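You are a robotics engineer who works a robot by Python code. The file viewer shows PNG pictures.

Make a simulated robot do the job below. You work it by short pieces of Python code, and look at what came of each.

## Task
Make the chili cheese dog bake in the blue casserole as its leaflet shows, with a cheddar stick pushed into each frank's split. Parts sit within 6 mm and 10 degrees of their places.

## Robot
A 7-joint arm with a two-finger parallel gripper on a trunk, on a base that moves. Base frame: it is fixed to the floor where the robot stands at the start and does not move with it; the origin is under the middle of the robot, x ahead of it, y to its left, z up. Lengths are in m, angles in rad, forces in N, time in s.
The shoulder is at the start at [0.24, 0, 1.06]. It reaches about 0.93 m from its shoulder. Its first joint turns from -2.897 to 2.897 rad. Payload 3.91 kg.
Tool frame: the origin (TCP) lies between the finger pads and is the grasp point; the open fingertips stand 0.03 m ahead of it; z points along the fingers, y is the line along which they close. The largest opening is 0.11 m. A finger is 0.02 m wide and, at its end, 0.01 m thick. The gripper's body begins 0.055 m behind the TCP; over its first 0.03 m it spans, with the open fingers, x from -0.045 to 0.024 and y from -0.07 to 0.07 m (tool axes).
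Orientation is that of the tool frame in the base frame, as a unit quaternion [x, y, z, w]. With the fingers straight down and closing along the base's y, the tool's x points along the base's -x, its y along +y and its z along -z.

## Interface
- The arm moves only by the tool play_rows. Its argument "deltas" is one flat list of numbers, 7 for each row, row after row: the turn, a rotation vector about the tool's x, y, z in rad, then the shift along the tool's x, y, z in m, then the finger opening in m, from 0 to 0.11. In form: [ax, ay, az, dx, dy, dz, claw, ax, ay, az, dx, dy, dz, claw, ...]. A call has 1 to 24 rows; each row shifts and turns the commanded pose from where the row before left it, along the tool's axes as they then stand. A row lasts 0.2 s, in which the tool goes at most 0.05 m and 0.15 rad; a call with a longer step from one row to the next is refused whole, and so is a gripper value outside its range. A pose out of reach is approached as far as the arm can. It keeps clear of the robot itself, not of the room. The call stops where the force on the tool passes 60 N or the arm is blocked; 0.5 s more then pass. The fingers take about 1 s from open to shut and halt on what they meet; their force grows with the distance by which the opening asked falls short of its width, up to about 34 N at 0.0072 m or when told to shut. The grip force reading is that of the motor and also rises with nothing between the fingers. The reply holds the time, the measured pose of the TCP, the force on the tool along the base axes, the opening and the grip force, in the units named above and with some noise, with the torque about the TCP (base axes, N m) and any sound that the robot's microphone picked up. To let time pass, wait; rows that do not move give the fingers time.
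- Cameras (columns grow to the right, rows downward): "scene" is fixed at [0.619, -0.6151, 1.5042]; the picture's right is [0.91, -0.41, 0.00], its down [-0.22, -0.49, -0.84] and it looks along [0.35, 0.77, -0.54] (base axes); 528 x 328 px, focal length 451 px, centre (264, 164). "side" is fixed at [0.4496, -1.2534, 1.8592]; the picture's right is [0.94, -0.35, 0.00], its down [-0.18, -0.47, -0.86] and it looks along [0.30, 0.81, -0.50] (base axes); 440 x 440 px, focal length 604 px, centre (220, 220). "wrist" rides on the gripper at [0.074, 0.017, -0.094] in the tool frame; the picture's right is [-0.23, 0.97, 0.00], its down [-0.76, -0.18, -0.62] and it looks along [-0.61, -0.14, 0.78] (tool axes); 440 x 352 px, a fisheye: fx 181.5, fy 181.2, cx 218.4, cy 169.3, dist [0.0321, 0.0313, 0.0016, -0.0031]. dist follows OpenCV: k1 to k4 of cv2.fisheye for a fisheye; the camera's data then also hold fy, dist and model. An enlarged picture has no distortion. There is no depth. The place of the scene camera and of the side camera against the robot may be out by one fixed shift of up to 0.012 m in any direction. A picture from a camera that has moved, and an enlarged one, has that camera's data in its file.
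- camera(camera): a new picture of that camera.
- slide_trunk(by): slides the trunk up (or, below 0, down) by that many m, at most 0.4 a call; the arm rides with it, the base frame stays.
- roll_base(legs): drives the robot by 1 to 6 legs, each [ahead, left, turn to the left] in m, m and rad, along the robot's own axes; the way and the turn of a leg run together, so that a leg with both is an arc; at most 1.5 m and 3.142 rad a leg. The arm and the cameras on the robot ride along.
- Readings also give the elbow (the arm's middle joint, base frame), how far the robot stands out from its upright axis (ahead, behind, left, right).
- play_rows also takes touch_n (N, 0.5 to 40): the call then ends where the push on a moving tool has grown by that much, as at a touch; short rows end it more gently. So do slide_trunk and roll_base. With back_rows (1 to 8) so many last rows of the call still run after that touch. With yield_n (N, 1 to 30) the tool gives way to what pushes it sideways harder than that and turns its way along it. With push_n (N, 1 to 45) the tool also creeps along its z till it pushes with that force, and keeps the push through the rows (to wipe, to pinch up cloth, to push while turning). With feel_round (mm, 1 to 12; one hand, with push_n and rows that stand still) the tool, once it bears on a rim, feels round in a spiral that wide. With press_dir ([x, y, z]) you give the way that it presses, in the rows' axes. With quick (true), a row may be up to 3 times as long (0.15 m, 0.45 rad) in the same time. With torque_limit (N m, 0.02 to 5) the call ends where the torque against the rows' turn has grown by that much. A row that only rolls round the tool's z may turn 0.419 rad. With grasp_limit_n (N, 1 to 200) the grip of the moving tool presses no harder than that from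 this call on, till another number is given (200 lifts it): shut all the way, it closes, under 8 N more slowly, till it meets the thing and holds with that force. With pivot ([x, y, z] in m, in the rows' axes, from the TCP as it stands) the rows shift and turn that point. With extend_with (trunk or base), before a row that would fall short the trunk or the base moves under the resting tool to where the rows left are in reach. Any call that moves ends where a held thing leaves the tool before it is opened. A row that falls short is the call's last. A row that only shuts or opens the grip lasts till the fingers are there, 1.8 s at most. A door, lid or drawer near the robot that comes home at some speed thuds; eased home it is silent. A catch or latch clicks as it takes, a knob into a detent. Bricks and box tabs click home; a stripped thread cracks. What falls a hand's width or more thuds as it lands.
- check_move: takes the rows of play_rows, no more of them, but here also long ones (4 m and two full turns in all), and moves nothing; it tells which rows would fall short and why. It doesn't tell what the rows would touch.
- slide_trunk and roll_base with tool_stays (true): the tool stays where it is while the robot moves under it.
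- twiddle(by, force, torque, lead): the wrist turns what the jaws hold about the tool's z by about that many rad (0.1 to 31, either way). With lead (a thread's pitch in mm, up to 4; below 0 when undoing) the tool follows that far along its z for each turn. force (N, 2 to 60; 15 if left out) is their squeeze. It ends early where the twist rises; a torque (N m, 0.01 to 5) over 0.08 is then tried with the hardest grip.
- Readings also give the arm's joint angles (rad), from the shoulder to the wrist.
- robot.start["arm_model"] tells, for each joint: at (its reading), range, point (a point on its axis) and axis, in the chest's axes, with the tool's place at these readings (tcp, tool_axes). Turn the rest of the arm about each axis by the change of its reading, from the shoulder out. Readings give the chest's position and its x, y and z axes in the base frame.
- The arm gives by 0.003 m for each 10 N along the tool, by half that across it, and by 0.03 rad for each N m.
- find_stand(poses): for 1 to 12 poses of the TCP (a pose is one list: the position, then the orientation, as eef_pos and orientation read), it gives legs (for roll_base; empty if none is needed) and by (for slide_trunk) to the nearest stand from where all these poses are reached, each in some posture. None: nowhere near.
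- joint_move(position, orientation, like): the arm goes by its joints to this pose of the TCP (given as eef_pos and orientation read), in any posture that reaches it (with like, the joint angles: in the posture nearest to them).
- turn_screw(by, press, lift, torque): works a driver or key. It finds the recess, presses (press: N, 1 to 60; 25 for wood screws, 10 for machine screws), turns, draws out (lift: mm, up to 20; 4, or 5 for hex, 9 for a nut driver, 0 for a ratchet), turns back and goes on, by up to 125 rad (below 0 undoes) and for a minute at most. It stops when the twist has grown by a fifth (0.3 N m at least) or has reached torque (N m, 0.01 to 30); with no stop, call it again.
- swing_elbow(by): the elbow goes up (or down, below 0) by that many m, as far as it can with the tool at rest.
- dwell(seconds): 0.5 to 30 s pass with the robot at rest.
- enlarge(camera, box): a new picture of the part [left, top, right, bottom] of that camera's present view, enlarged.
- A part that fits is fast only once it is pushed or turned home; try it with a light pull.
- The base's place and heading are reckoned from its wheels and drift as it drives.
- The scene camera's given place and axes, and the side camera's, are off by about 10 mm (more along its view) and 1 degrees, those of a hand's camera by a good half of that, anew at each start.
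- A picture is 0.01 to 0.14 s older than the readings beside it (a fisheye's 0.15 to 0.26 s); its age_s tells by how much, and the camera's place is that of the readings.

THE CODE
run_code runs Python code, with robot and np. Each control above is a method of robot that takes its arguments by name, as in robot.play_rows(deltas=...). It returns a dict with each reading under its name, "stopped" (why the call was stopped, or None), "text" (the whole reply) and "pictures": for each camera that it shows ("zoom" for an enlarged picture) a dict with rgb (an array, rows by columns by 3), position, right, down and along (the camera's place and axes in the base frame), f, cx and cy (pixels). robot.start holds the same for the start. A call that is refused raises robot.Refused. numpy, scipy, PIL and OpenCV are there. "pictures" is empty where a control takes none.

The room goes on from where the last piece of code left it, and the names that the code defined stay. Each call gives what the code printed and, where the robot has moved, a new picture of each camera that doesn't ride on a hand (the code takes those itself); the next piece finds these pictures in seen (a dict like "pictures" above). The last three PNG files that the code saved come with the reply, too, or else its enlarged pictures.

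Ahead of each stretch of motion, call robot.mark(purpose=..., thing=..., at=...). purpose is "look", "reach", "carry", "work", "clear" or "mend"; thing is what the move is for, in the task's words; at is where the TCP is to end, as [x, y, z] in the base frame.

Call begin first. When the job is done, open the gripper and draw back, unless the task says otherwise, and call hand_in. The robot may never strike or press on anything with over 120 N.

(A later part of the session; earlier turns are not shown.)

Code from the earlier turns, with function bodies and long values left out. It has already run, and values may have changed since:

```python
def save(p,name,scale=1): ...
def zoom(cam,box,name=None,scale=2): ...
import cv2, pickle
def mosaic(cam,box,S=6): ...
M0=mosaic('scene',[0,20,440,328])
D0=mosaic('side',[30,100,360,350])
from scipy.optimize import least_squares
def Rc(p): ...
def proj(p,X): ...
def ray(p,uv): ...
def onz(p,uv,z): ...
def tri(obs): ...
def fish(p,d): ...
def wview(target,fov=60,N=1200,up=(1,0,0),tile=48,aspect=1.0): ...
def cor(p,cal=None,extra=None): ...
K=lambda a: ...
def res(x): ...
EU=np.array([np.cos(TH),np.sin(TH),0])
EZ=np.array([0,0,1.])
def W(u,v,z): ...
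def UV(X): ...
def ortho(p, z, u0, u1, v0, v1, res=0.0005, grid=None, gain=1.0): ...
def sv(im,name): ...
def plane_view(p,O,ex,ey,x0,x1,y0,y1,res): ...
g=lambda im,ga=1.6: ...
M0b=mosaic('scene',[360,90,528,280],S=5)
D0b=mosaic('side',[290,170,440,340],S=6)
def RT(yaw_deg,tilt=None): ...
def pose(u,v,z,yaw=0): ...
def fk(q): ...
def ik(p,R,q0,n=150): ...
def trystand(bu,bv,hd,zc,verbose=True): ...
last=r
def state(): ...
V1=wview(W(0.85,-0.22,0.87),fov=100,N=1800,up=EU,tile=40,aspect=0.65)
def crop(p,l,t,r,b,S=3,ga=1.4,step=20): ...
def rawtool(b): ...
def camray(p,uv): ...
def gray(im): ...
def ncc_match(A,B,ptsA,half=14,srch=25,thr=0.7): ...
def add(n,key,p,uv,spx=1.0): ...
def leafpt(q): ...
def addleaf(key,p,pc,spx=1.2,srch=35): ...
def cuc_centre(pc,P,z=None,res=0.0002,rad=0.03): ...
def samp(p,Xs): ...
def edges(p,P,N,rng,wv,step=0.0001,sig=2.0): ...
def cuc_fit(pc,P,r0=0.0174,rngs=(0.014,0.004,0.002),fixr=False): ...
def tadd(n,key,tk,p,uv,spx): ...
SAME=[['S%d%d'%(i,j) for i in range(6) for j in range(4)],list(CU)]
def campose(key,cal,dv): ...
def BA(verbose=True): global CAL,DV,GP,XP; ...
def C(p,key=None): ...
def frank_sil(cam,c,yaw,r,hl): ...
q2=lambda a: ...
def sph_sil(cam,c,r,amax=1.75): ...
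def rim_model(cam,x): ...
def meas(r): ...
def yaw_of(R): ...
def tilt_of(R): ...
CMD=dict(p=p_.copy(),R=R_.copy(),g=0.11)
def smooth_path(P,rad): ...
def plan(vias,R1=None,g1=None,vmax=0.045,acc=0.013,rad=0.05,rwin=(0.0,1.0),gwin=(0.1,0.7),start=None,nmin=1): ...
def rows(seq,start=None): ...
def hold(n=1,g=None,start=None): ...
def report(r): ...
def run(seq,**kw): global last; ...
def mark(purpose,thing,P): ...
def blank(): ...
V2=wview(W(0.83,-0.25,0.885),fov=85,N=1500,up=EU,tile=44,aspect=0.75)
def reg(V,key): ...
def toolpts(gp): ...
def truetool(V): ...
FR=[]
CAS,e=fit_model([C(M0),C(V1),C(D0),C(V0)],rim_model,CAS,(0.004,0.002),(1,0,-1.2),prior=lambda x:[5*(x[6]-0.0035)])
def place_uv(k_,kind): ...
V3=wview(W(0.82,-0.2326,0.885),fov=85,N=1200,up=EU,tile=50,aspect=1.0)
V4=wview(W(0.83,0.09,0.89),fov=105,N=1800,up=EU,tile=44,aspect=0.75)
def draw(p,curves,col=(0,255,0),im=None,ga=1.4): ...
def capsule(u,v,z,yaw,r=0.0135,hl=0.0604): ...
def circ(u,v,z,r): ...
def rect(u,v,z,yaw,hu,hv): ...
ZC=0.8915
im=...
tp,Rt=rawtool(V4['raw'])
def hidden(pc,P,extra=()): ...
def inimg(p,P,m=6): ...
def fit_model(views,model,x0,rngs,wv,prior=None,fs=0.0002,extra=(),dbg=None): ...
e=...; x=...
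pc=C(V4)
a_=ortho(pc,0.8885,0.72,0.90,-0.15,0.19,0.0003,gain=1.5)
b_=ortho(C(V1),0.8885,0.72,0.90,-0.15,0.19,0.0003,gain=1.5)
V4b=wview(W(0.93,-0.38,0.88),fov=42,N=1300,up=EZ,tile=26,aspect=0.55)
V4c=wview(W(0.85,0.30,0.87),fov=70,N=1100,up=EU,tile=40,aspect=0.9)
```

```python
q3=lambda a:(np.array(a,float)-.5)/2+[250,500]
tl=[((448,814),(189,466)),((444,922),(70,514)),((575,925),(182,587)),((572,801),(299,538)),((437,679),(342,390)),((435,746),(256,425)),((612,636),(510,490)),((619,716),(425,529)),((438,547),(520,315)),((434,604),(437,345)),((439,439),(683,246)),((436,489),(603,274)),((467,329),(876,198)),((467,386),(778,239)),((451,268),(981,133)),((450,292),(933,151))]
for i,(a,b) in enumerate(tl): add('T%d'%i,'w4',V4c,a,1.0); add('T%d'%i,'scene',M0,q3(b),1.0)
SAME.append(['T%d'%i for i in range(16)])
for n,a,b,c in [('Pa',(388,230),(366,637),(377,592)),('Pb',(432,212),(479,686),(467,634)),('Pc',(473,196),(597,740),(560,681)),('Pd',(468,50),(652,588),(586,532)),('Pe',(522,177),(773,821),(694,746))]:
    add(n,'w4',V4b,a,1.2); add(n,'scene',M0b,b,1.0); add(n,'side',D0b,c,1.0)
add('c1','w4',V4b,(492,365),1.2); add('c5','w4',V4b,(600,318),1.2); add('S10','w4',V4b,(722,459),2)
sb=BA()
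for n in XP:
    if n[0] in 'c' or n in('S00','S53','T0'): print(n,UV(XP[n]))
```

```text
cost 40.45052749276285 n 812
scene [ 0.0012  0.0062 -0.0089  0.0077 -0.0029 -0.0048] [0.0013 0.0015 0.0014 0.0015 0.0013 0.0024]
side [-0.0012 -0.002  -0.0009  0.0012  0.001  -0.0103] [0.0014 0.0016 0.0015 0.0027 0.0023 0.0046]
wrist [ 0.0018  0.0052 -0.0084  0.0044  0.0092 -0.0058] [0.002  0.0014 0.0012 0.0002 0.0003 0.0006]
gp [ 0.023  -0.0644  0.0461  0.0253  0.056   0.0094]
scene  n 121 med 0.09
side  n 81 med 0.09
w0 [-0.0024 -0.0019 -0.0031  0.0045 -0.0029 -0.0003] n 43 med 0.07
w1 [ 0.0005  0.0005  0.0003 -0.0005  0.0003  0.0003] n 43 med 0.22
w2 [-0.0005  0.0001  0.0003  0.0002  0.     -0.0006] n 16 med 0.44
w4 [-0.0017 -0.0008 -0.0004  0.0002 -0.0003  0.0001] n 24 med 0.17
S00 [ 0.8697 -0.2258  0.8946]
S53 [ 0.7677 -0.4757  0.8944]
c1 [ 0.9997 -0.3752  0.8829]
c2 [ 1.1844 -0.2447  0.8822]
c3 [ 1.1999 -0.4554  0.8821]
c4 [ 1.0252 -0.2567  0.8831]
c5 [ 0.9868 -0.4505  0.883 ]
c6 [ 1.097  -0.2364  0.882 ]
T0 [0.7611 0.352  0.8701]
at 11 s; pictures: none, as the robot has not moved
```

```python
CAS,e=fit_model([C(v) for v in [V4,V2,V1,M0,D0]],rim_model,CAS,(0.004,0.002,0.0015),(1,0,-1.2),prior=lambda x:[5*(x[6]-0.0035)]); print(CAS,e)
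def place_uv(k_,kind):
    sv_=CAS[4]/0.1587; su=CAS[3]/0.1115
    dv=(0.1195-0.0478*k_)*sv_; du=(-1 if k_%2==0 else 1)*(0.0237 if kind=='f' else -0.0784)*su; y=CAS[2]
    return np.array([CAS[0]+du*np.cos(y)-dv*np.sin(y),CAS[1]+du*np.sin(y)+dv*np.cos(y)])
print([place_uv(k_,'f') for k_ in range(6)])
def upd_fr():
    global FR
    FR=[]
    for i in range(6):
        S=np.array([UV(XP['S%d%d'%(i,j)]) for j in range(4)]); c=S.mean(0); dd=S[:2].mean(0)-S[2:].mean(0); FR.append(np.r_[c[:2],c[2]-0.0122,np.arctan2(dd[1],dd[0])])
upd_fr(); print(np.array(FR))
pc=C(V4); tp,Rt=truetool(V4); print(UV(tp),yaw_of(Rt),tilt_of(Rt))
ZC=0.8885
im=draw(pc,[capsule(*place_uv(k_,'f'),ZC,CAS[2]) for k_ in range(6)]+[circ(*place_uv(k_,'c'),ZC,0.019) for k_ in range(6)])
im=draw(pc,[rect(CAS[0],CAS[1],CAS[5],CAS[2],CAS[3]+s_*0.0035,CAS[4]+s_*0.0035) for s_ in (1,-1)],(255,255,0),im)
sv(im[300:1250,250:1700],'a.png')
```

```text
[0.8429 0.022  0.0052 0.1127 0.1609 0.9101 0.0036] 0.00015402699196302288
[array([0.8183, 0.1431]), array([0.8665, 0.0949]), array([0.8188, 0.0462]), array([ 0.867 , -0.0021]), array([ 0.8193, -0.0508]), array([ 0.8675, -0.099 ])]
[[ 0.8169 -0.2319  0.8824 -0.0011]
 [ 0.831  -0.2818  0.8822  0.0205]
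 [ 0.8218 -0.3318  0.8824  0.0371]
 [ 0.817  -0.3839  0.8823  0.0071]
 [ 0.821  -0.4318  0.8821 -0.0045]
 [ 0.8206 -0.47    0.8822 -0.01  ]]
[0.8176 0.14   0.9481] 0.6061380486728899 [-0.0058 -0.2803]
at 11 s; pictures: a.png
```

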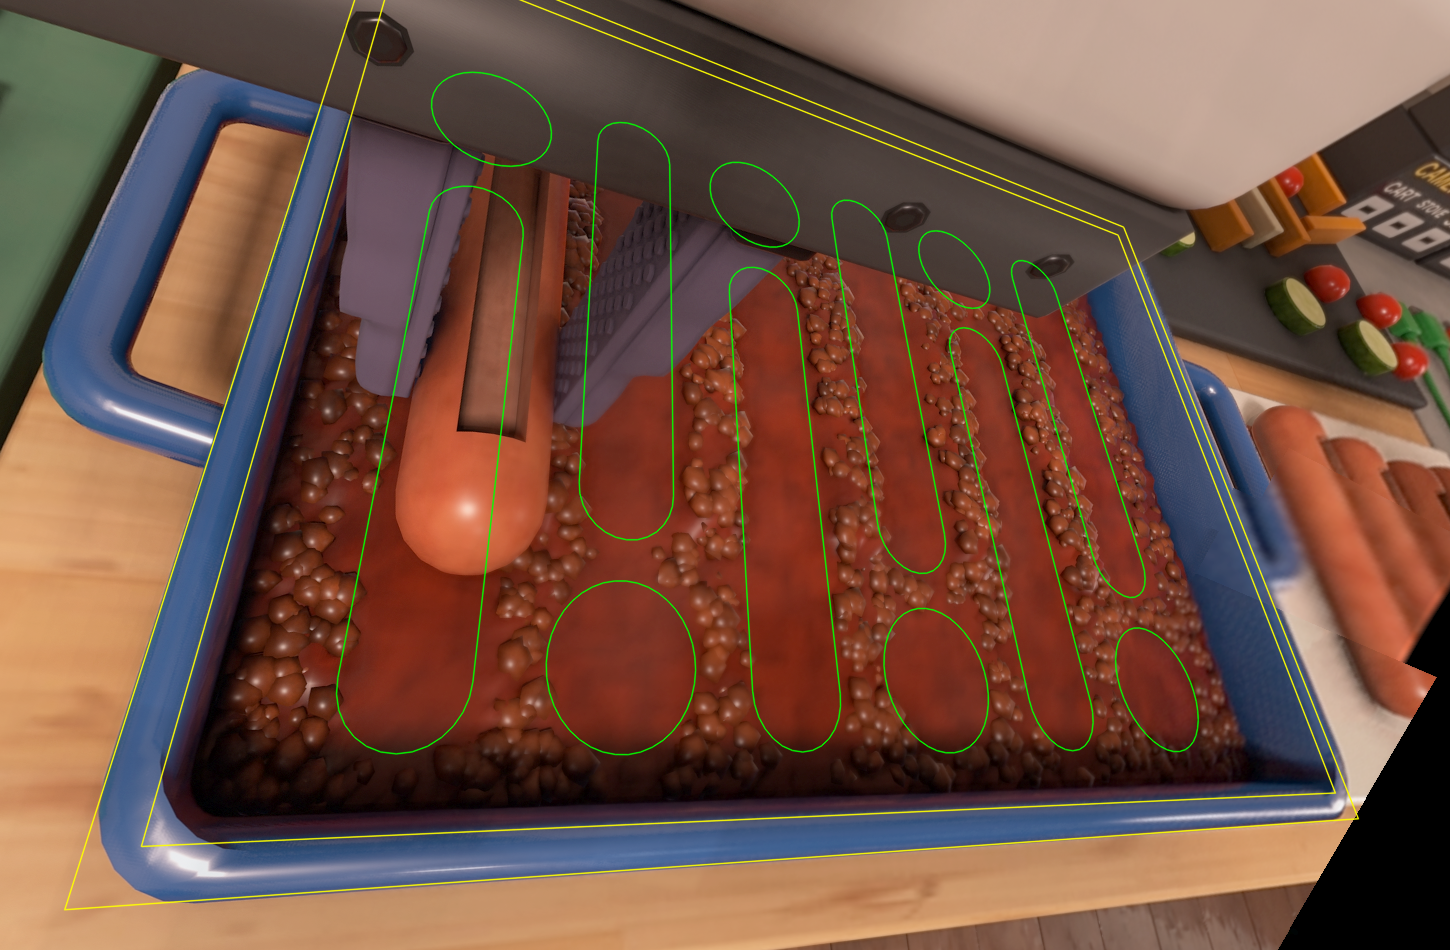

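```python
z=0.9105
ims=[ortho(C(V4),z,0.72,0.80,0.12,0.20,0.00015,grid=0.01,gain=1.5),ortho(C(V2),z,0.72,0.80,-0.18,-0.10,0.00015,grid=0.01,gain=1.5),ortho(C(V1),z,0.72,0.80,-0.18,-0.10,0.00015,grid=0.01,gain=1.5)]
ims2=[ortho(C(M0),z,0.72,0.80,0.12,0.20,0.00015,grid=0.01,gain=1.5),ortho(C(V4),z,0.72,0.80,-0.18,-0.10,0.00015,grid=0.01,gain=1.5),ortho(C(M0),z,0.72,0.80,-0.18,-0.10,0.00015,grid=0.01,gain=1.5)]
sv(np.vstack([np.hstack(ims),np.hstack(ims2)]),'a.png')
```

```text
at 11 s; pictures: a.png
```

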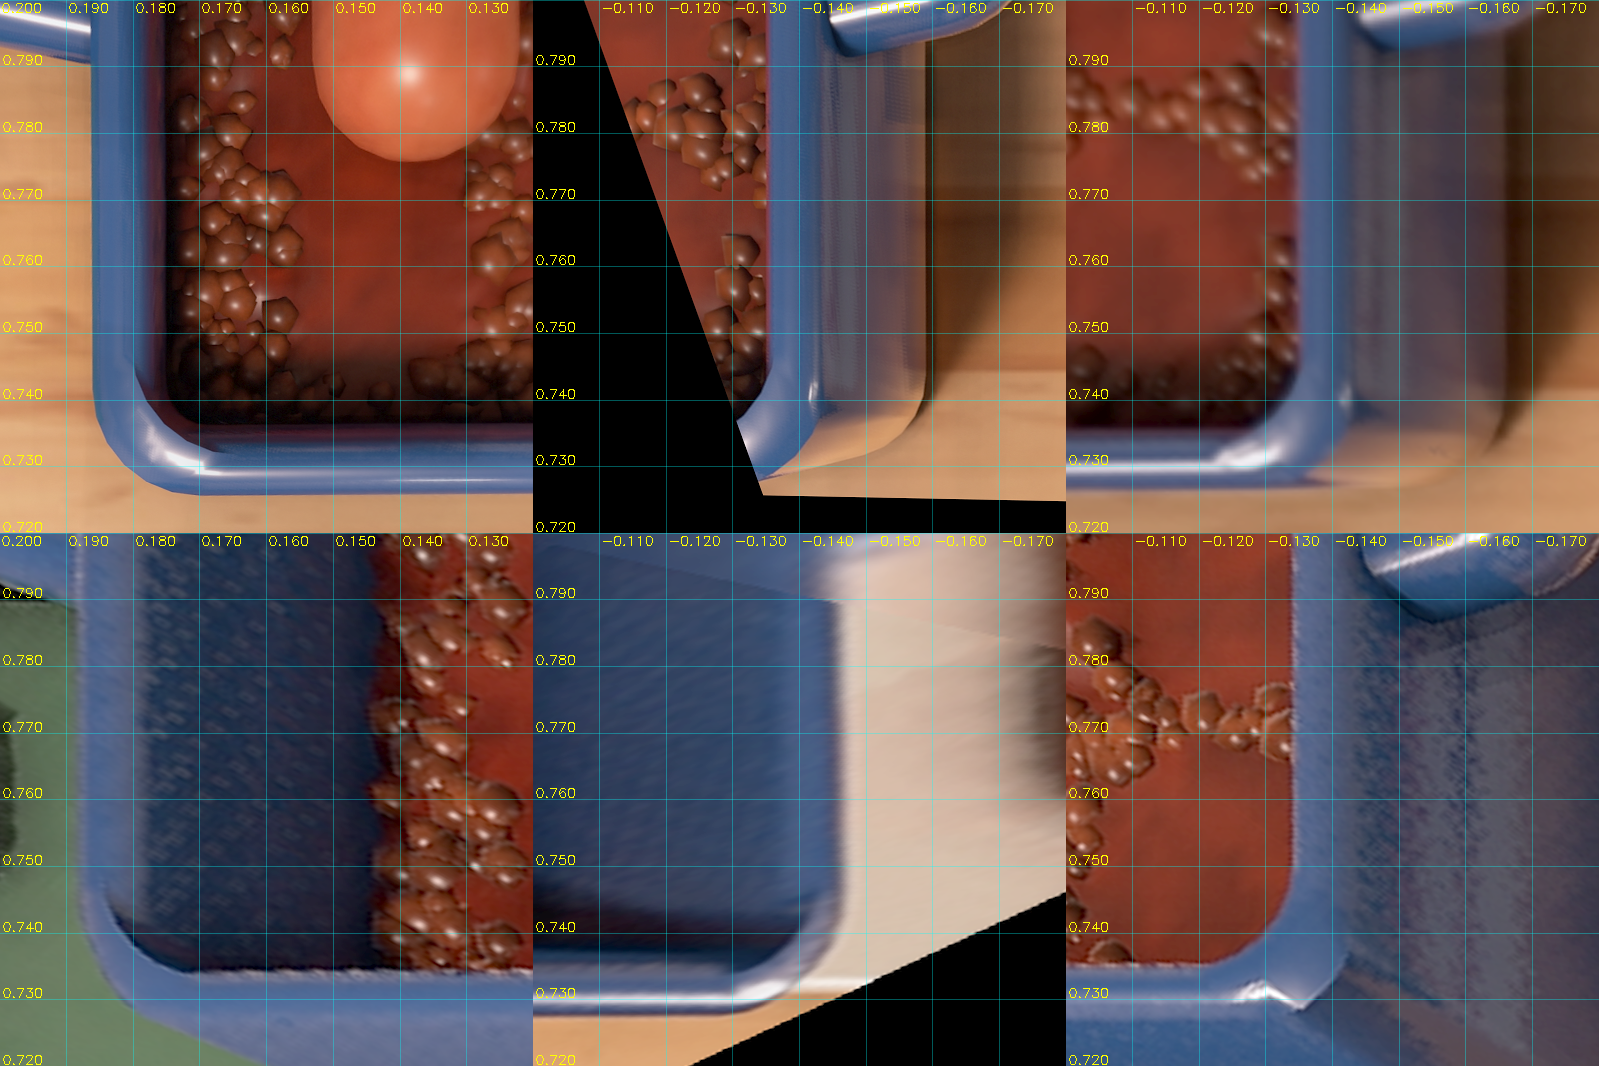

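```python
def run(seq,**kw):
    global last
    assert len(seq)<=24,len(seq)
    st=dict(CMD); r=robot.play_rows(deltas=rows(seq),**kw); last=r
    CMD.update(p=seq[-1]['p'].copy(),R=seq[-1]['R'].copy(),g=seq[-1]['g'])
    if r['stopped']:
        b=robot.camera(camera='wrist')['pictures']['wrist']; pm=(np.array(r['eef_pos'])+rawtool(b)[0])/2
        allq=[st]+list(seq); best=None
        for a,c in zip(allq[:-1],allq[1:]):
            d=c['p']-a['p']; t=np.clip((pm-a['p'])@d/max(d@d,1e-12),0,1); q=a['p']+t*d; e=np.linalg.norm(q-pm)
            if best is None or e<best[0]: best=(e,q,c)
        CMD.update(p=best[1],R=best[2]['R'].copy(),g=best[2]['g'])
    report(r); return r
t=place_uv(0,'f'); off=np.array([0.8184,0.1393])-np.array([0.8170,0.1401]); c=t+off
seq=plan([W(c[0],c[1],0.938),W(c[0],c[1],0.921)],RT(0.3),vmax=0.005,acc=0.005,rad=0.004)
r=run(seq,touch_n=2.5); print(r['text'])
```

```text
t 13.2 cmd [0.8197 0.1423 0.9271] yaw 0.32 | read-cmd mm [-0.3  2.7  0.1] cam-cmd [ 0.2  2.3 -0.1] yaw 0.46 tilt [ 0.12 -0.08] 
   F [-0.6 -0.2  0.7] T [-0.03, 0.04, -0.02] grip 0.0274 10.0 q [-0.16  1.81 -1.61  1.61  1.8  -1.52  1.74] stop: stopped in row 7: the force on the tool changed by as much as was asked; the commanded pose now lies on the row's line, as far along as the tool got ["joints allow a turn about the tool's z of: [1.396, -4.712]", "stopped in row 7: the force on the tool changed by as much as was asked; the commanded pose now lies on the row's line, as far along as the tool got"]
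time_s: 13.2
eef_pos: [0.6936, 0.4597, 0.9272]
orientation: [-0.208, 0.978, -0.002, 0.0]
force: [-0.5, -0.4, 0.7]
torque: [-0.03, 0.04, -0.02]
grip_width: 0.0274
gripper_force: 10.0
joint angles: [-0.155, 1.806, -1.613, 1.611, 1.805, -1.524, 1.74]
elbow: [0.8645, 0.1388, 1.1441]
joints allow a turn about the tool's z of: [1.396, -4.712]
trunk travel left (down, up): [-0.576, 0.107]
robot x, y, heading: [0.3647, -0.1738, 0.4]
stands out: [0.645, 0.34, 0.505, 0.34]
chest position: [0.4942, -0.1141, 1.0604]
chest axes: [[0.9199, 0.3922, 0.0001], [-0.3922, 0.9199, 0.0], [0.0, -0.0001, 1.0]]
stopped in row 7: the force on the tool changed by as much as was asked; the commanded pose now lies on the row's line, as far along as the tool got
at 13 s; pictures: scene, side
```

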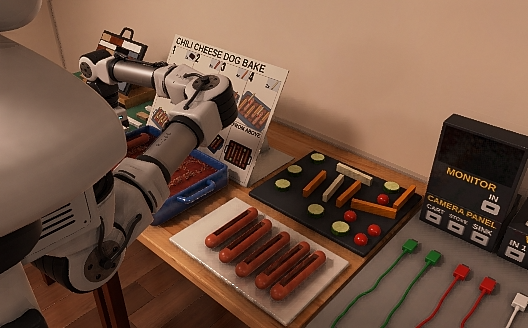

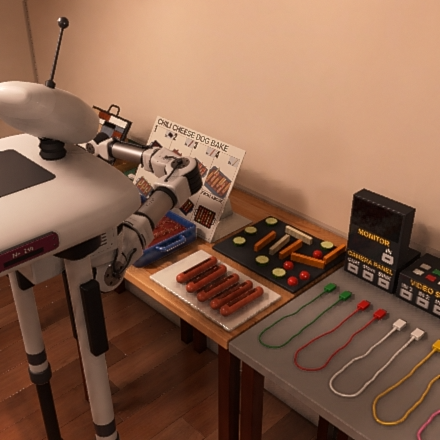

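```python
NV=[0]
def look(target,fov=95,N=1400,tile=50,aspect=0.8,up=None):
    V=wview(target,fov=fov,N=N,up=EU if up is None else up,tile=tile,aspect=aspect); V['grip']=last['grip_width']; NV[0]+=1; V['key']='v%d'%NV[0]; return V
def cas_in(V):
    x,e=fit_model([C(V)],rim_model,CAS,(0.004,0.002,0.001),(1,0,-1.2),prior=lambda x:[5*(x[6]-CAS[6]),5*(x[3]-CAS[3]),5*(x[4]-CAS[4]),0.5*(x[5]-CAS[5]),0.02*(x[2]-CAS[2])]); return x,e
V5=look(W(0.80,0.11,0.89)); x,e=cas_in(V5); print(x-CAS,e)
tp,Rt=truetool(V5); pc=C(V5)
xf,e=fit_model([pc],lambda cam,x:frank_sil(cam,W(x[0],x[1],x[2]),x[3],0.0136,0.0606),np.r_[UV(tp)[:2],UV(tp)[2]-0.0245,0.007],(0.003,0.0015),(-1,0,0),prior=lambda x:[x[2]-UV(tp)[2]+0.0245,0.05*(x[3]-np.radians(yaw_of(Rt)))]); print(xf,e,UV(tp), 'err mm',1e3*(xf[:2]-(x-CAS)[:2]-place_uv(0,'f')))
sv(draw(pc,[capsule(*(place_uv(0,'f')+(x-CAS)[:2]),xf[2],CAS[2])]),'a.png')
```

```text
[ 0.0005  0.0003 -0.0004  0.     -0.     -0.     -0.    ] 3.7329425172607964e-05
[0.82   0.1447 0.9025 0.007 ] 0.0004792313426995731 [0.8199 0.1446 0.927 ] err mm [1.1975 1.2856]
at 13 s; pictures: a.png
```

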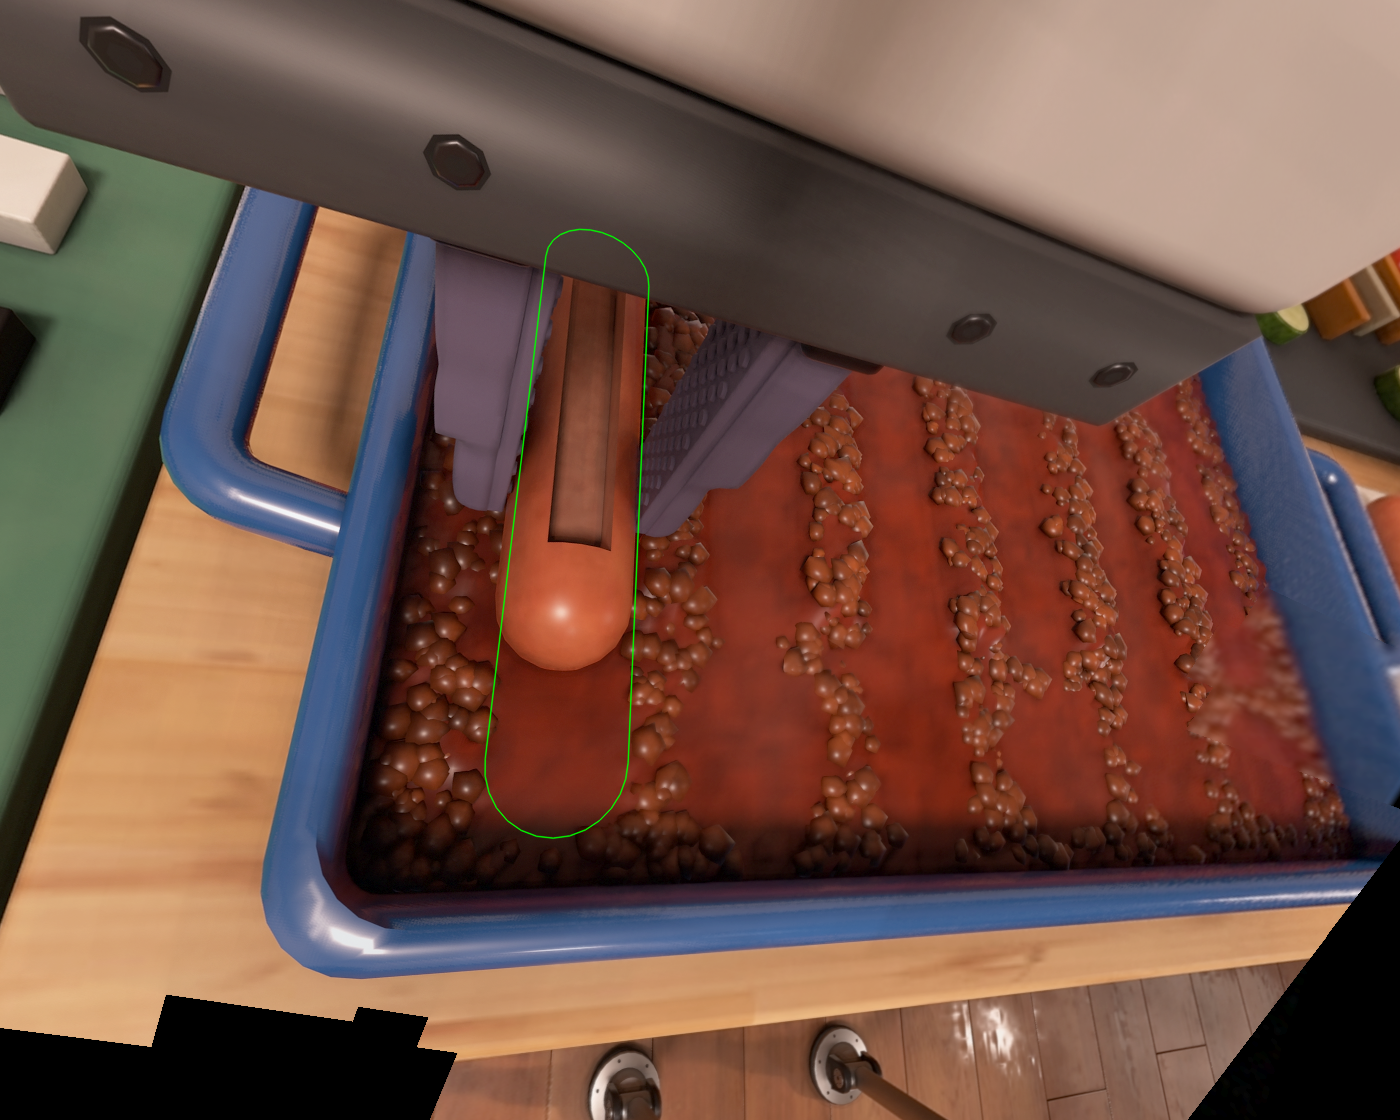

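```python
V3['key']='v3x'
for V,uv,sl in [(V3,(607,797),[(585,727),(647,731)]),(V4,(722,800),[(708,730),(776,741)]),(V5,(565,603),[(549,541),(611,550)])]:
    pc=C(V); tp,Rt=truetool(V); z=UV(tp)[2]-0.0245
    q=UV(onz(pc,uv,z)); print('tool',UV(tp),'end centre',q,'slot',UV(onz(pc,sl,z+0.012)))
    xf,e=fit_model([pc],lambda cam,x:frank_sil(cam,W(x[0],x[1],x[2]),x[3],0.0136,0.0606),np.r_[q[0]+0.0606,q[1],z,0.007],(0.003,0.0015),(-1,0,0),prior=lambda x:[0.01*(x[2]-z),0.05*(x[3]-np.radians(yaw_of(Rt)))]); print('  ',xf,e,xf[:3]-UV(tp))
pc=C(V3); print('F2 slot in V3',UV(onz(pc,[(851,827),(912,829)],0.8944)),UV(XP['S12']),UV(XP['S13']))
a=mosaic('scene',[70,70,250,230],S=4); b=mosaic('side',[70,140,210,270],S=5); save(a,'a.png'); save(b,'b.png')
```

```text
tool [ 0.8167 -0.232   0.9088] end centre [ 0.785  -0.2319  0.8843] slot [[ 0.7945 -0.2257  0.8963]
 [ 0.7946 -0.2377  0.8963]]
   [ 0.8461 -0.2313  0.887  -0.    ] 5.061298336301849e-05 [ 0.0294  0.0007 -0.0218]
tool [0.8176 0.14   0.9481] end centre [0.7869 0.14   0.9236] slot [[0.7955 0.1459 0.9356]
 [0.7955 0.1336 0.9356]]
   [0.8472 0.1408 0.9257 0.0089] 7.081267679068906e-05 [ 0.0297  0.0008 -0.0224]
tool [0.8199 0.1446 0.927 ] end centre [0.7896 0.1446 0.9025] slot [[0.7978 0.1506 0.9145]
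 [0.7979 0.1384 0.9145]]
   [0.8496 0.1455 0.9049 0.0061] 6.683878633595792e-05 [ 0.0296  0.0009 -0.0221]
F2 slot in V3 [[ 0.7789 -0.277   0.8944]
 [ 0.7791 -0.2895  0.8944]] [ 0.7781 -0.2766  0.8946] [ 0.7784 -0.2891  0.8943]
at 13 s; pictures: a.png, b.png
```

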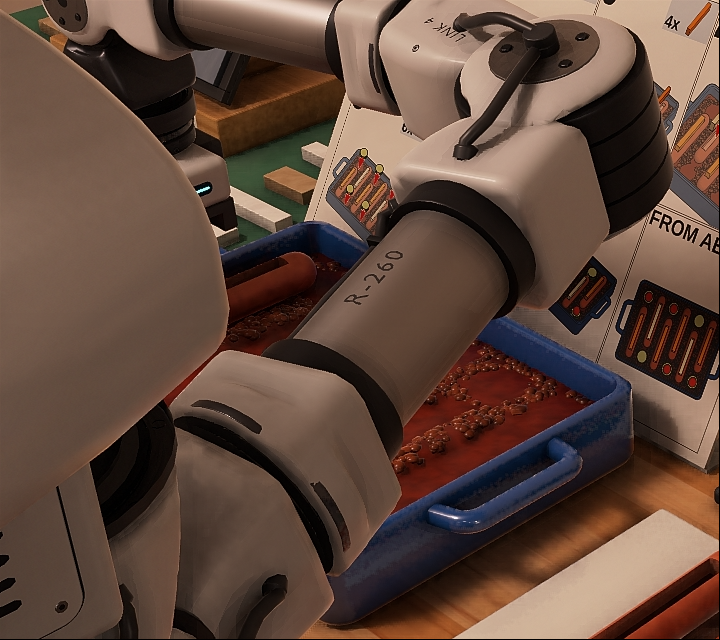

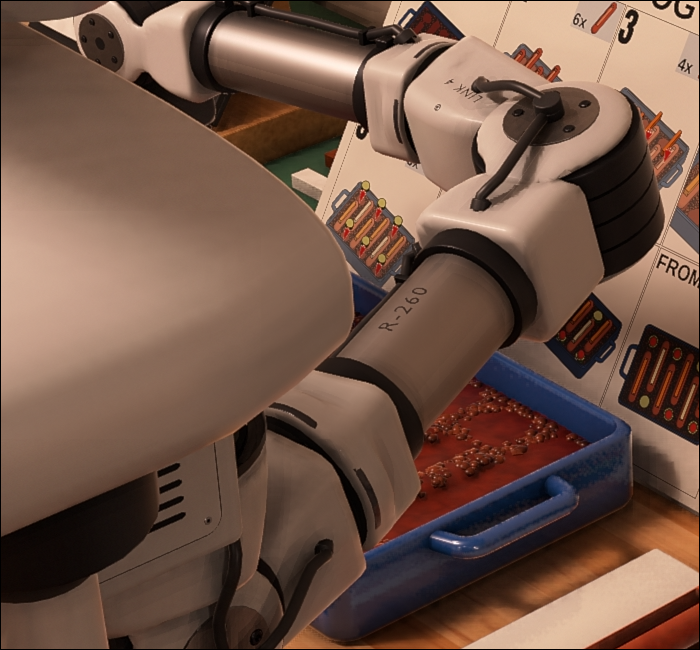

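```python
pa=C(a); print('far end',UV(onz(pa,(297,274),0.903)))
xf2,e=fit_model([C(V5),pa],lambda cam,x:frank_sil(cam,W(x[0],x[1],x[2]),x[3],0.0136,0.0606),xf,(0.002,0.001),(-1,0,0)); print(xf2,e)
d=place_uv(0,'f')-(xf[:2]-(x-CAS)[:2]); print(d)
p0=UV(CMD['p']); c=p0[:2]+d+[0,0.0005]
mark('mend','frank 1',W(c[0],c[1],0.927))
seq=plan([W(p0[0],p0[1],0.938),W(c[0],c[1],0.938),W(c[0],c[1],0.931)],vmax=0.012,acc=0.006,rad=0.008); r=run(seq)
r=run(plan([W(c[0],c[1],0.923)],vmax=0.004,acc=0.004),touch_n=2.5)
def frank_in(V,guess,fixz=0.01):
    pc=C(V); dbg=[]
    xf,e=fit_model([pc],lambda cam,x:frank_sil(cam,W(x[0],x[1],x[2]),x[3],0.0136,0.0606),guess,(0.004,0.002,0.001),(-1,0,0),prior=lambda x:[fixz*(x[2]-guess[2]),0.005*(x[3]-guess[3])],dbg=dbg)
    return xf,e
V6=look(W(0.80,0.11,0.89)); x,e=cas_in(V6); print(x-CAS,e)
xf,e=frank_in(V6,np.r_[place_uv(0,'f'),0.904,0.006]); print(xf,e,'err mm',1e3*(xf[:2]-(x-CAS)[:2]-place_uv(0,'f')))
sv(draw(C(V6),[capsule(*(place_uv(0,'f')+(x-CAS)[:2]),xf[2],CAS[2])]),'a.png')
```

```text
far end [0.9087 0.1394 0.903 ]
[0.8495 0.1456 0.9048 0.0074] 0.0005052578915159578
[-0.0307 -0.0021]
t 14.7 cmd [0.789  0.1407 0.931 ] yaw 0.32 | read-cmd mm [-1.   1.1  0.6] cam-cmd [-0.4  1.6 -0.4] yaw 0.60 tilt [ 0.05 -0.11] 
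   F [-0.7  1.2 -1.6] T [-0.02, 0.02, 0.02] grip 0.0274 10.3 q [-0.16  1.81 -1.59  1.69  1.81 -1.52  1.82] stop: None ["joints allow a turn about the tool's z of: [1.222, -4.712]"]
t 15.8 cmd [0.789  0.1407 0.9279] yaw 0.32 | read-cmd mm [-1.   2.4  0.1] cam-cmd [ 0.3  1.5 -0.1] yaw 0.45 tilt [-0.01 -0.2 ] 
   F [-0.   0.4  0. ] T [-0.05, 0.04, 0.01] grip 0.0274 10.0 q [-0.16  1.8  -1.6   1.69  1.8  -1.52  1.82] stop: stopped in row 3: the force on the tool changed by as much as was asked; the commanded pose now lies on the row's line, as far along as the tool got ["joints allow a turn about the tool's z of: [1.222, -4.712]", "stopped in row 3: the force on the tool changed by as much as was asked; the commanded pose now lies on the row's line, as far along as the tool got"]
[ 0.0011  0.0003  0.0005  0.     -0.     -0.0008 -0.    ] 0.00010092670707160254
[0.8189 0.143  0.9054 0.0063] 4.667928045620234e-05 err mm [-0.5507 -0.4596]
at 16 s; pictures: scene, side, a.png
```

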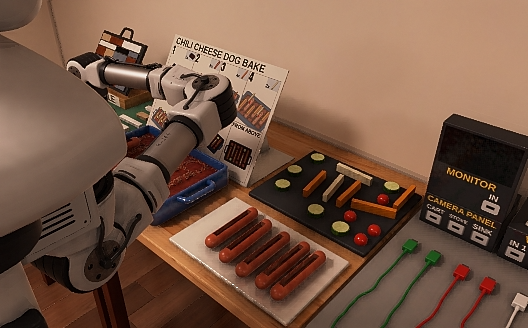

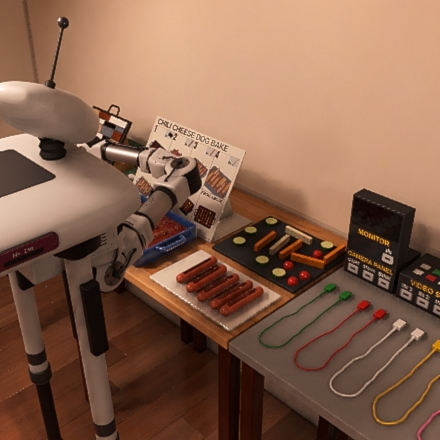

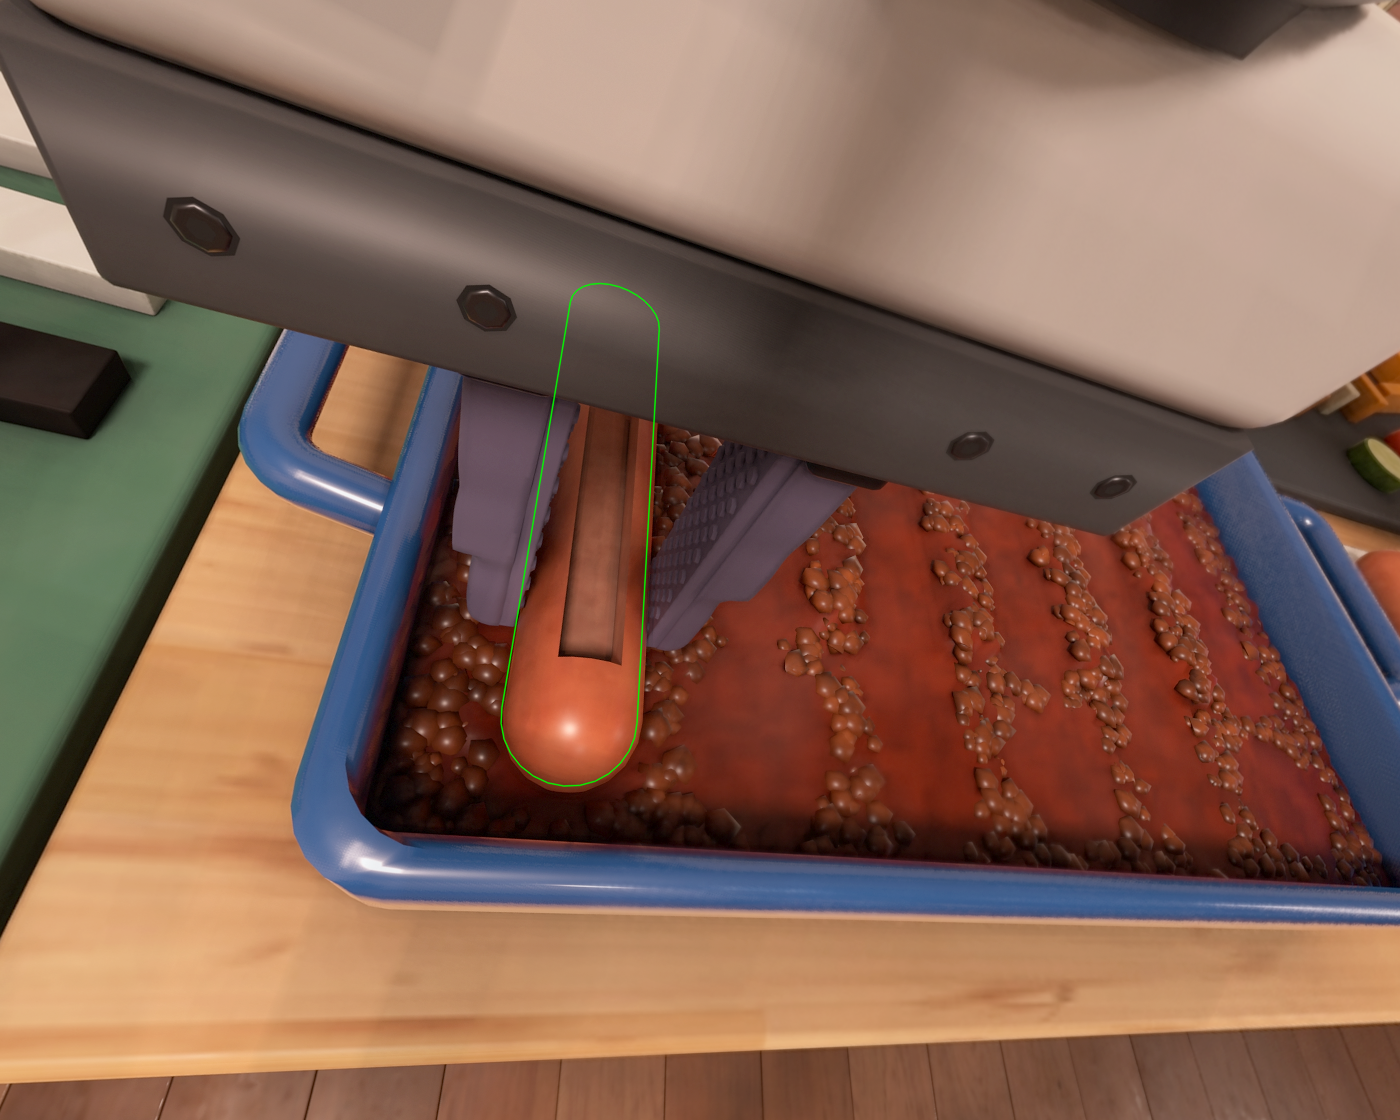

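```python
def release(thing,gopen):
    mark('clear',thing,CMD['p']); return run(hold(1,gopen))
def goto(purpose,thing,u,v,z,yaw,g1=None,zt=0.99,at=None,**kw):
    p0=UV(CMD['p']); mark(purpose,thing,W(u,v,z) if at is None else at)
    kw.setdefault('rad',[0.05,0.04]); kw.setdefault('rwin',(0.1,0.92)); kw.setdefault('gwin',(0.2,0.7))
    seq=plan([W(p0[0],p0[1],zt),W(u,v,zt),W(u,v,z)],RT(yaw),g1,**kw); return run(seq)
release('frank 1',0.038)
V7=look(W(0.80,0.11,0.89),N=900); xf,e=frank_in(V7,np.r_[place_uv(0,'f'),0.904,0.006]); print(xf,e)
f=FR[1]; r=goto('reach','frank 2',f[0],f[1]-0.0004,0.95,np.degrees(f[3]),at=W(f[0],f[1],0.907))
V8=look(W(f[0]-0.01,f[1]-0.02,0.885),fov=80,N=1100,aspect=0.9)
def frank_plate(V,guess):
    pc=C(V); return fit_model([pc],lambda cam,x:frank_sil(cam,W(x[0],x[1],x[2]),x[3],0.0136,0.0606),guess,(0.004,0.002,0.001),(-1,1.3,0.3),prior=lambda x:[0.01*(x[2]-guess[2])])
xf,e=frank_plate(V8,f); print(xf,e,UV(truetool(V8)[0]))
sv(draw(C(V8),[capsule(*xf)]),'a.png'); sv(g(V7['rgb'],1.4),'b.png')
```

```text
t 16.6 cmd [0.789  0.1407 0.9279] yaw 0.32 | read-cmd mm [-1.   2.4  0.1] cam-cmd [ 0.3  1.5 -0.1] yaw 0.45 tilt [-0.02 -0.21] 
   F [ 0.7  0.4 -0.3] T [0.02, 0.0, 0.02] grip 0.0384 0.0 q [-0.16  1.8  -1.6   1.69  1.8  -1.52  1.82] stop: None ['mean force: [-0.09, -0.09, 0.28]', "joints allow a turn about the tool's z of: [1.222, -4.712]"]
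[0.8189 0.143  0.9056 0.0063] 6.271830025709663e-05
t 20.0 cmd [ 0.831  -0.2822  0.95  ] yaw 1.18 | read-cmd mm [-0.1  2.4  0.8] cam-cmd [-0.1  2.4 -0.2] yaw 1.08 tilt [-0.29  0.13] 
   F [ 0.8 -1.1  0.7] T [-0.02, -0.02, 0.01] grip 0.0384 0.1 q [ 1.13  1.7  -1.31  2.36  1.85 -1.66  1.24] stop: None ["joints allow a turn about the tool's z of: [1.92, -4.189]"]
[ 0.8297 -0.2803  0.8814  0.0193] 5.378156970478072e-05 [ 0.831  -0.2798  0.9498]
at 20 s; pictures: scene, side, a.png, b.png
```

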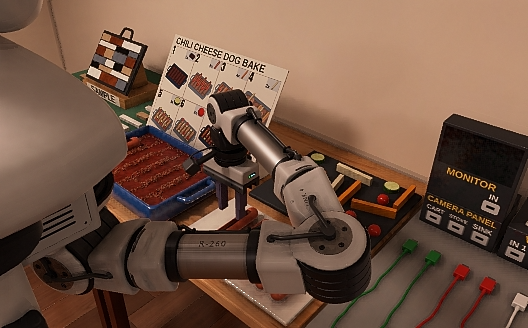

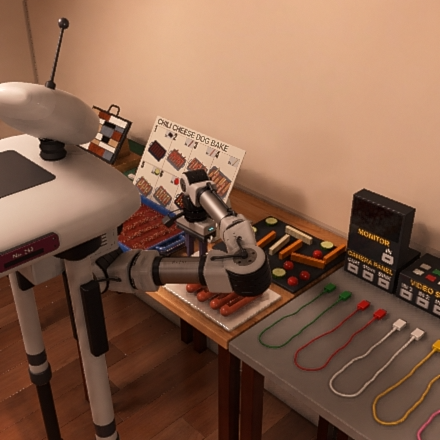

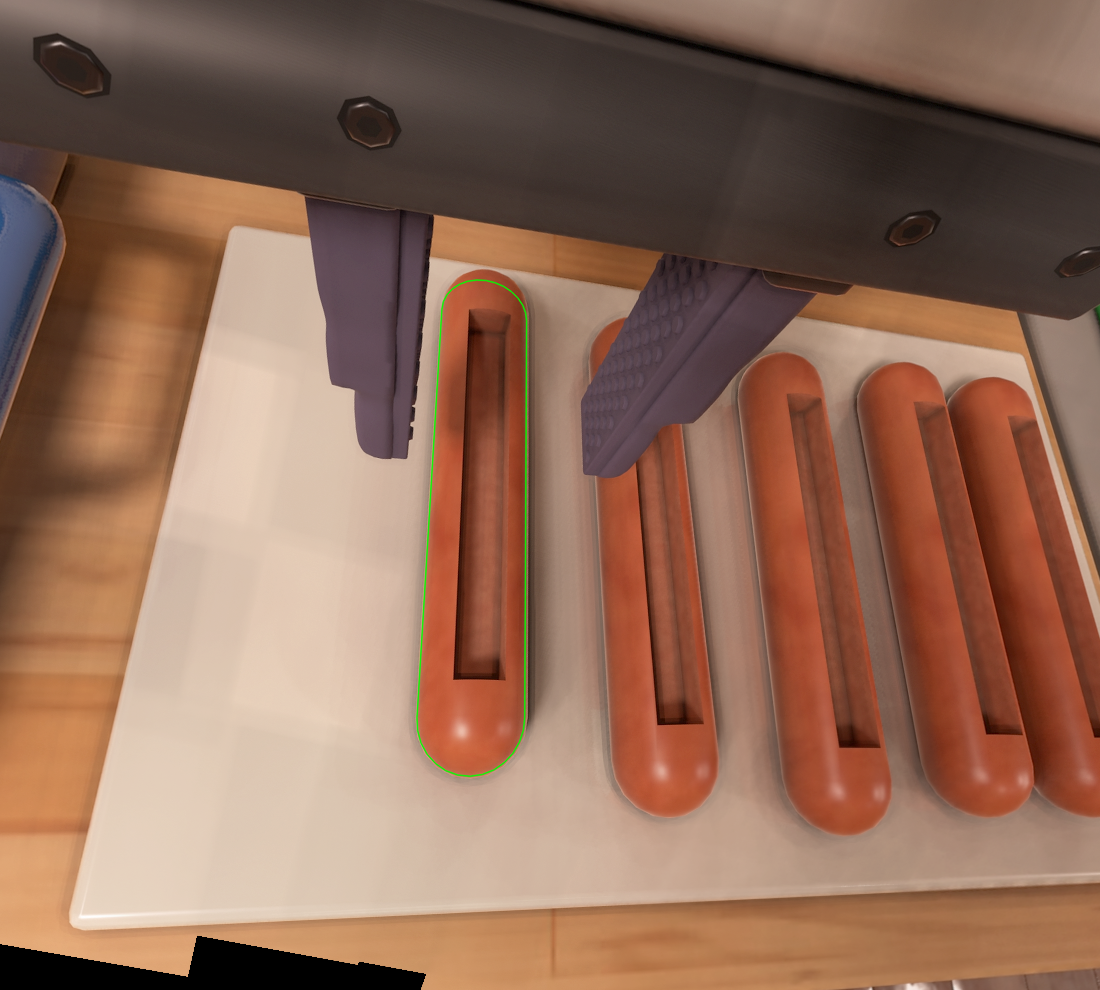

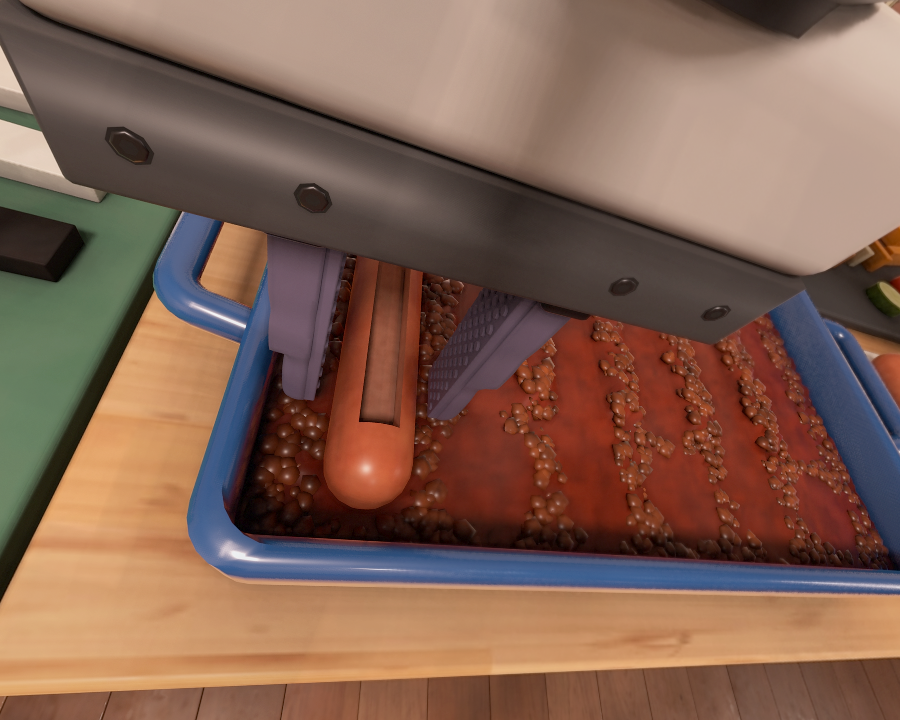

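```python
def cmd_for(V,P):
    """commanded uvz that brings the TCP to point P (uvz) as seen in view V taken at the present pose"""
    return UV(CMD['p'])+np.asarray(P)-UV(truetool(V)[0])
def inhand_frank(show='a.png'):
    tp,Rt=meas(last); V=look(tp+W(-0.03,0,-0.025),fov=70,N=900,aspect=1.0); tp,Rt=truetool(V); t=UV(tp); yw=np.radians(yaw_of(Rt)); best=None
    for du in np.arange(-0.012,0.04,0.005):
        gs=np.r_[t[0]+du,t[1]+0.0005,t[2]-0.0235,yw]; pc=C(V); P,N=frank_sil(pc['position'],W(*gs[:3]),yw,0.0136,0.0606)
        tt,st=edges(pc,P[-16:],N[-16:],0.003,(-1,1.3,0.3)); t2,st2=edges(pc,P[-16:],N[-16:],0.003,(-1,0,0)); sc=np.median(np.maximum(st,st2))
        if best is None or sc>best[0]: best=(sc,gs)
    xf,e=frank_plate(V,best[1]); print('in hand: offset mm',np.round(1e3*(xf[:3]-t),1),'yaw diff',round(np.degrees(xf[3]-yw),2),'res',round(e*1e3,3))
    sv(draw(C(V),[capsule(*xf)]),show); return xf[:3]-t
c=cmd_for(V8,[xf[0]+0.0005,xf[1],0.9075]); print(c)
seq=plan([W(*c)],vmax=0.02,acc=0.009); seq+=hold(1,0.0,seq[-1]); r=run(seq)
oh=inhand_frank()
```

```text
[ 0.8302 -0.2826  0.9077]
t 22.7 cmd [ 0.8302 -0.2826  0.9077] yaw 1.18 | read-cmd mm [ 0.1  1.1 -0. ] cam-cmd [-0.3  1.5 -0.9] yaw 1.07 tilt [-0.25  0.1 ] 
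   F [-0.2  1.2 -0.3] T [0.0, -0.01, -0.04] grip 0.0275 10.2 q [ 1.13  1.64 -1.42  2.4   1.73 -1.62  1.24] stop: None ["joints allow a turn about the tool's z of: [1.92, -4.189]"]
in hand: offset mm [ -0.1   0.4 -24. ] yaw diff 0.06 res 0.052
at 23 s; pictures: scene, side, a.png
```

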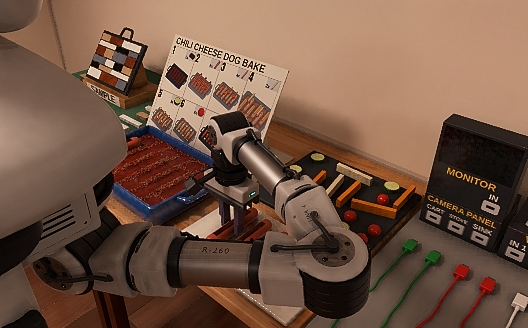

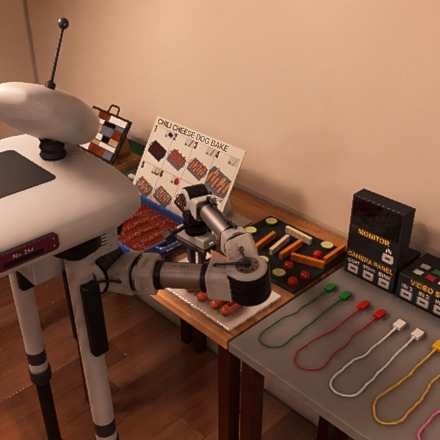

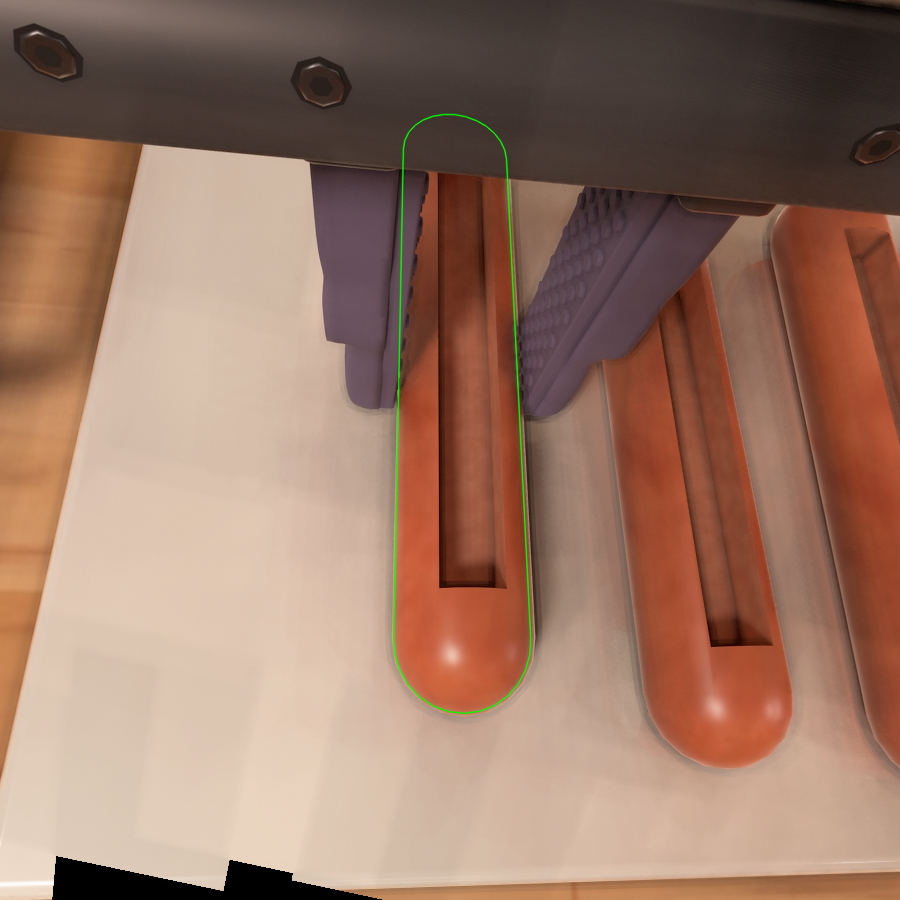

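```python
def carry_frank(k_,oh,name):
    t=place_uv(k_,'f')-oh[:2]+[0.0003,-0.0014]
    goto('carry',name,t[0],t[1],0.937,np.degrees(CAS[2])-0.1,zt=0.99,at=W(t[0],t[1],0.9275))
    tt=place_uv(k_,'f'); V=look(W(tt[0]-0.035,tt[1]-0.01,0.89),fov=100,N=1300); x,e=cas_in(V); tp,Rt=truetool(V); tl=UV(tp)
    xf,e2=frank_in(V,np.r_[tl+oh,np.radians(yaw_of(Rt))]); err=xf[:2]-(x-CAS)[:2]-tt
    print('cas',np.round(1e3*(x-CAS)[[0,1,2,5]],1),round(e*1e3,2),'inhand',np.round(1e3*(xf[:3]-tl),1),round(e2*1e3,2),'yaw',round(np.degrees(xf[3]),2),'err mm',np.round(1e3*err,1))
    pc=C(V); im=draw(pc,[capsule(*xf)],(255,255,0)); sv(draw(pc,[capsule(*(place_uv(j,'f')+(x-CAS)[:2]),0.9035,CAS[2]) for j in range(k_+1)],im=im),'a.png')
    return V,err
V9,err=carry_frank(1,oh,'frank 2')
```

```text
t 25.9 cmd [0.8669 0.093  0.937 ] yaw 0.20 | read-cmd mm [0.2 1.9 0. ] cam-cmd [ 0.3 -0.3 -1.1] yaw 0.01 tilt [-0.15 -0.07] 
   F [ 0.6  0.6 -1.2] T [0.05, 0.04, -0.02] grip 0.0275 10.0 q [-0.01  1.82 -1.6   1.65  1.82 -1.53  1.64] stop: None ["joints allow a turn about the tool's z of: [1.396, -4.538]"]
cas [-0.3 -1.4 -2.3 -2.9] 0.06 inhand [  0.    0.7 -21.6] 0.04 yaw 0.1 err mm [ 1.  -0.1]
at 26 s; pictures: scene, side, a.png
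```

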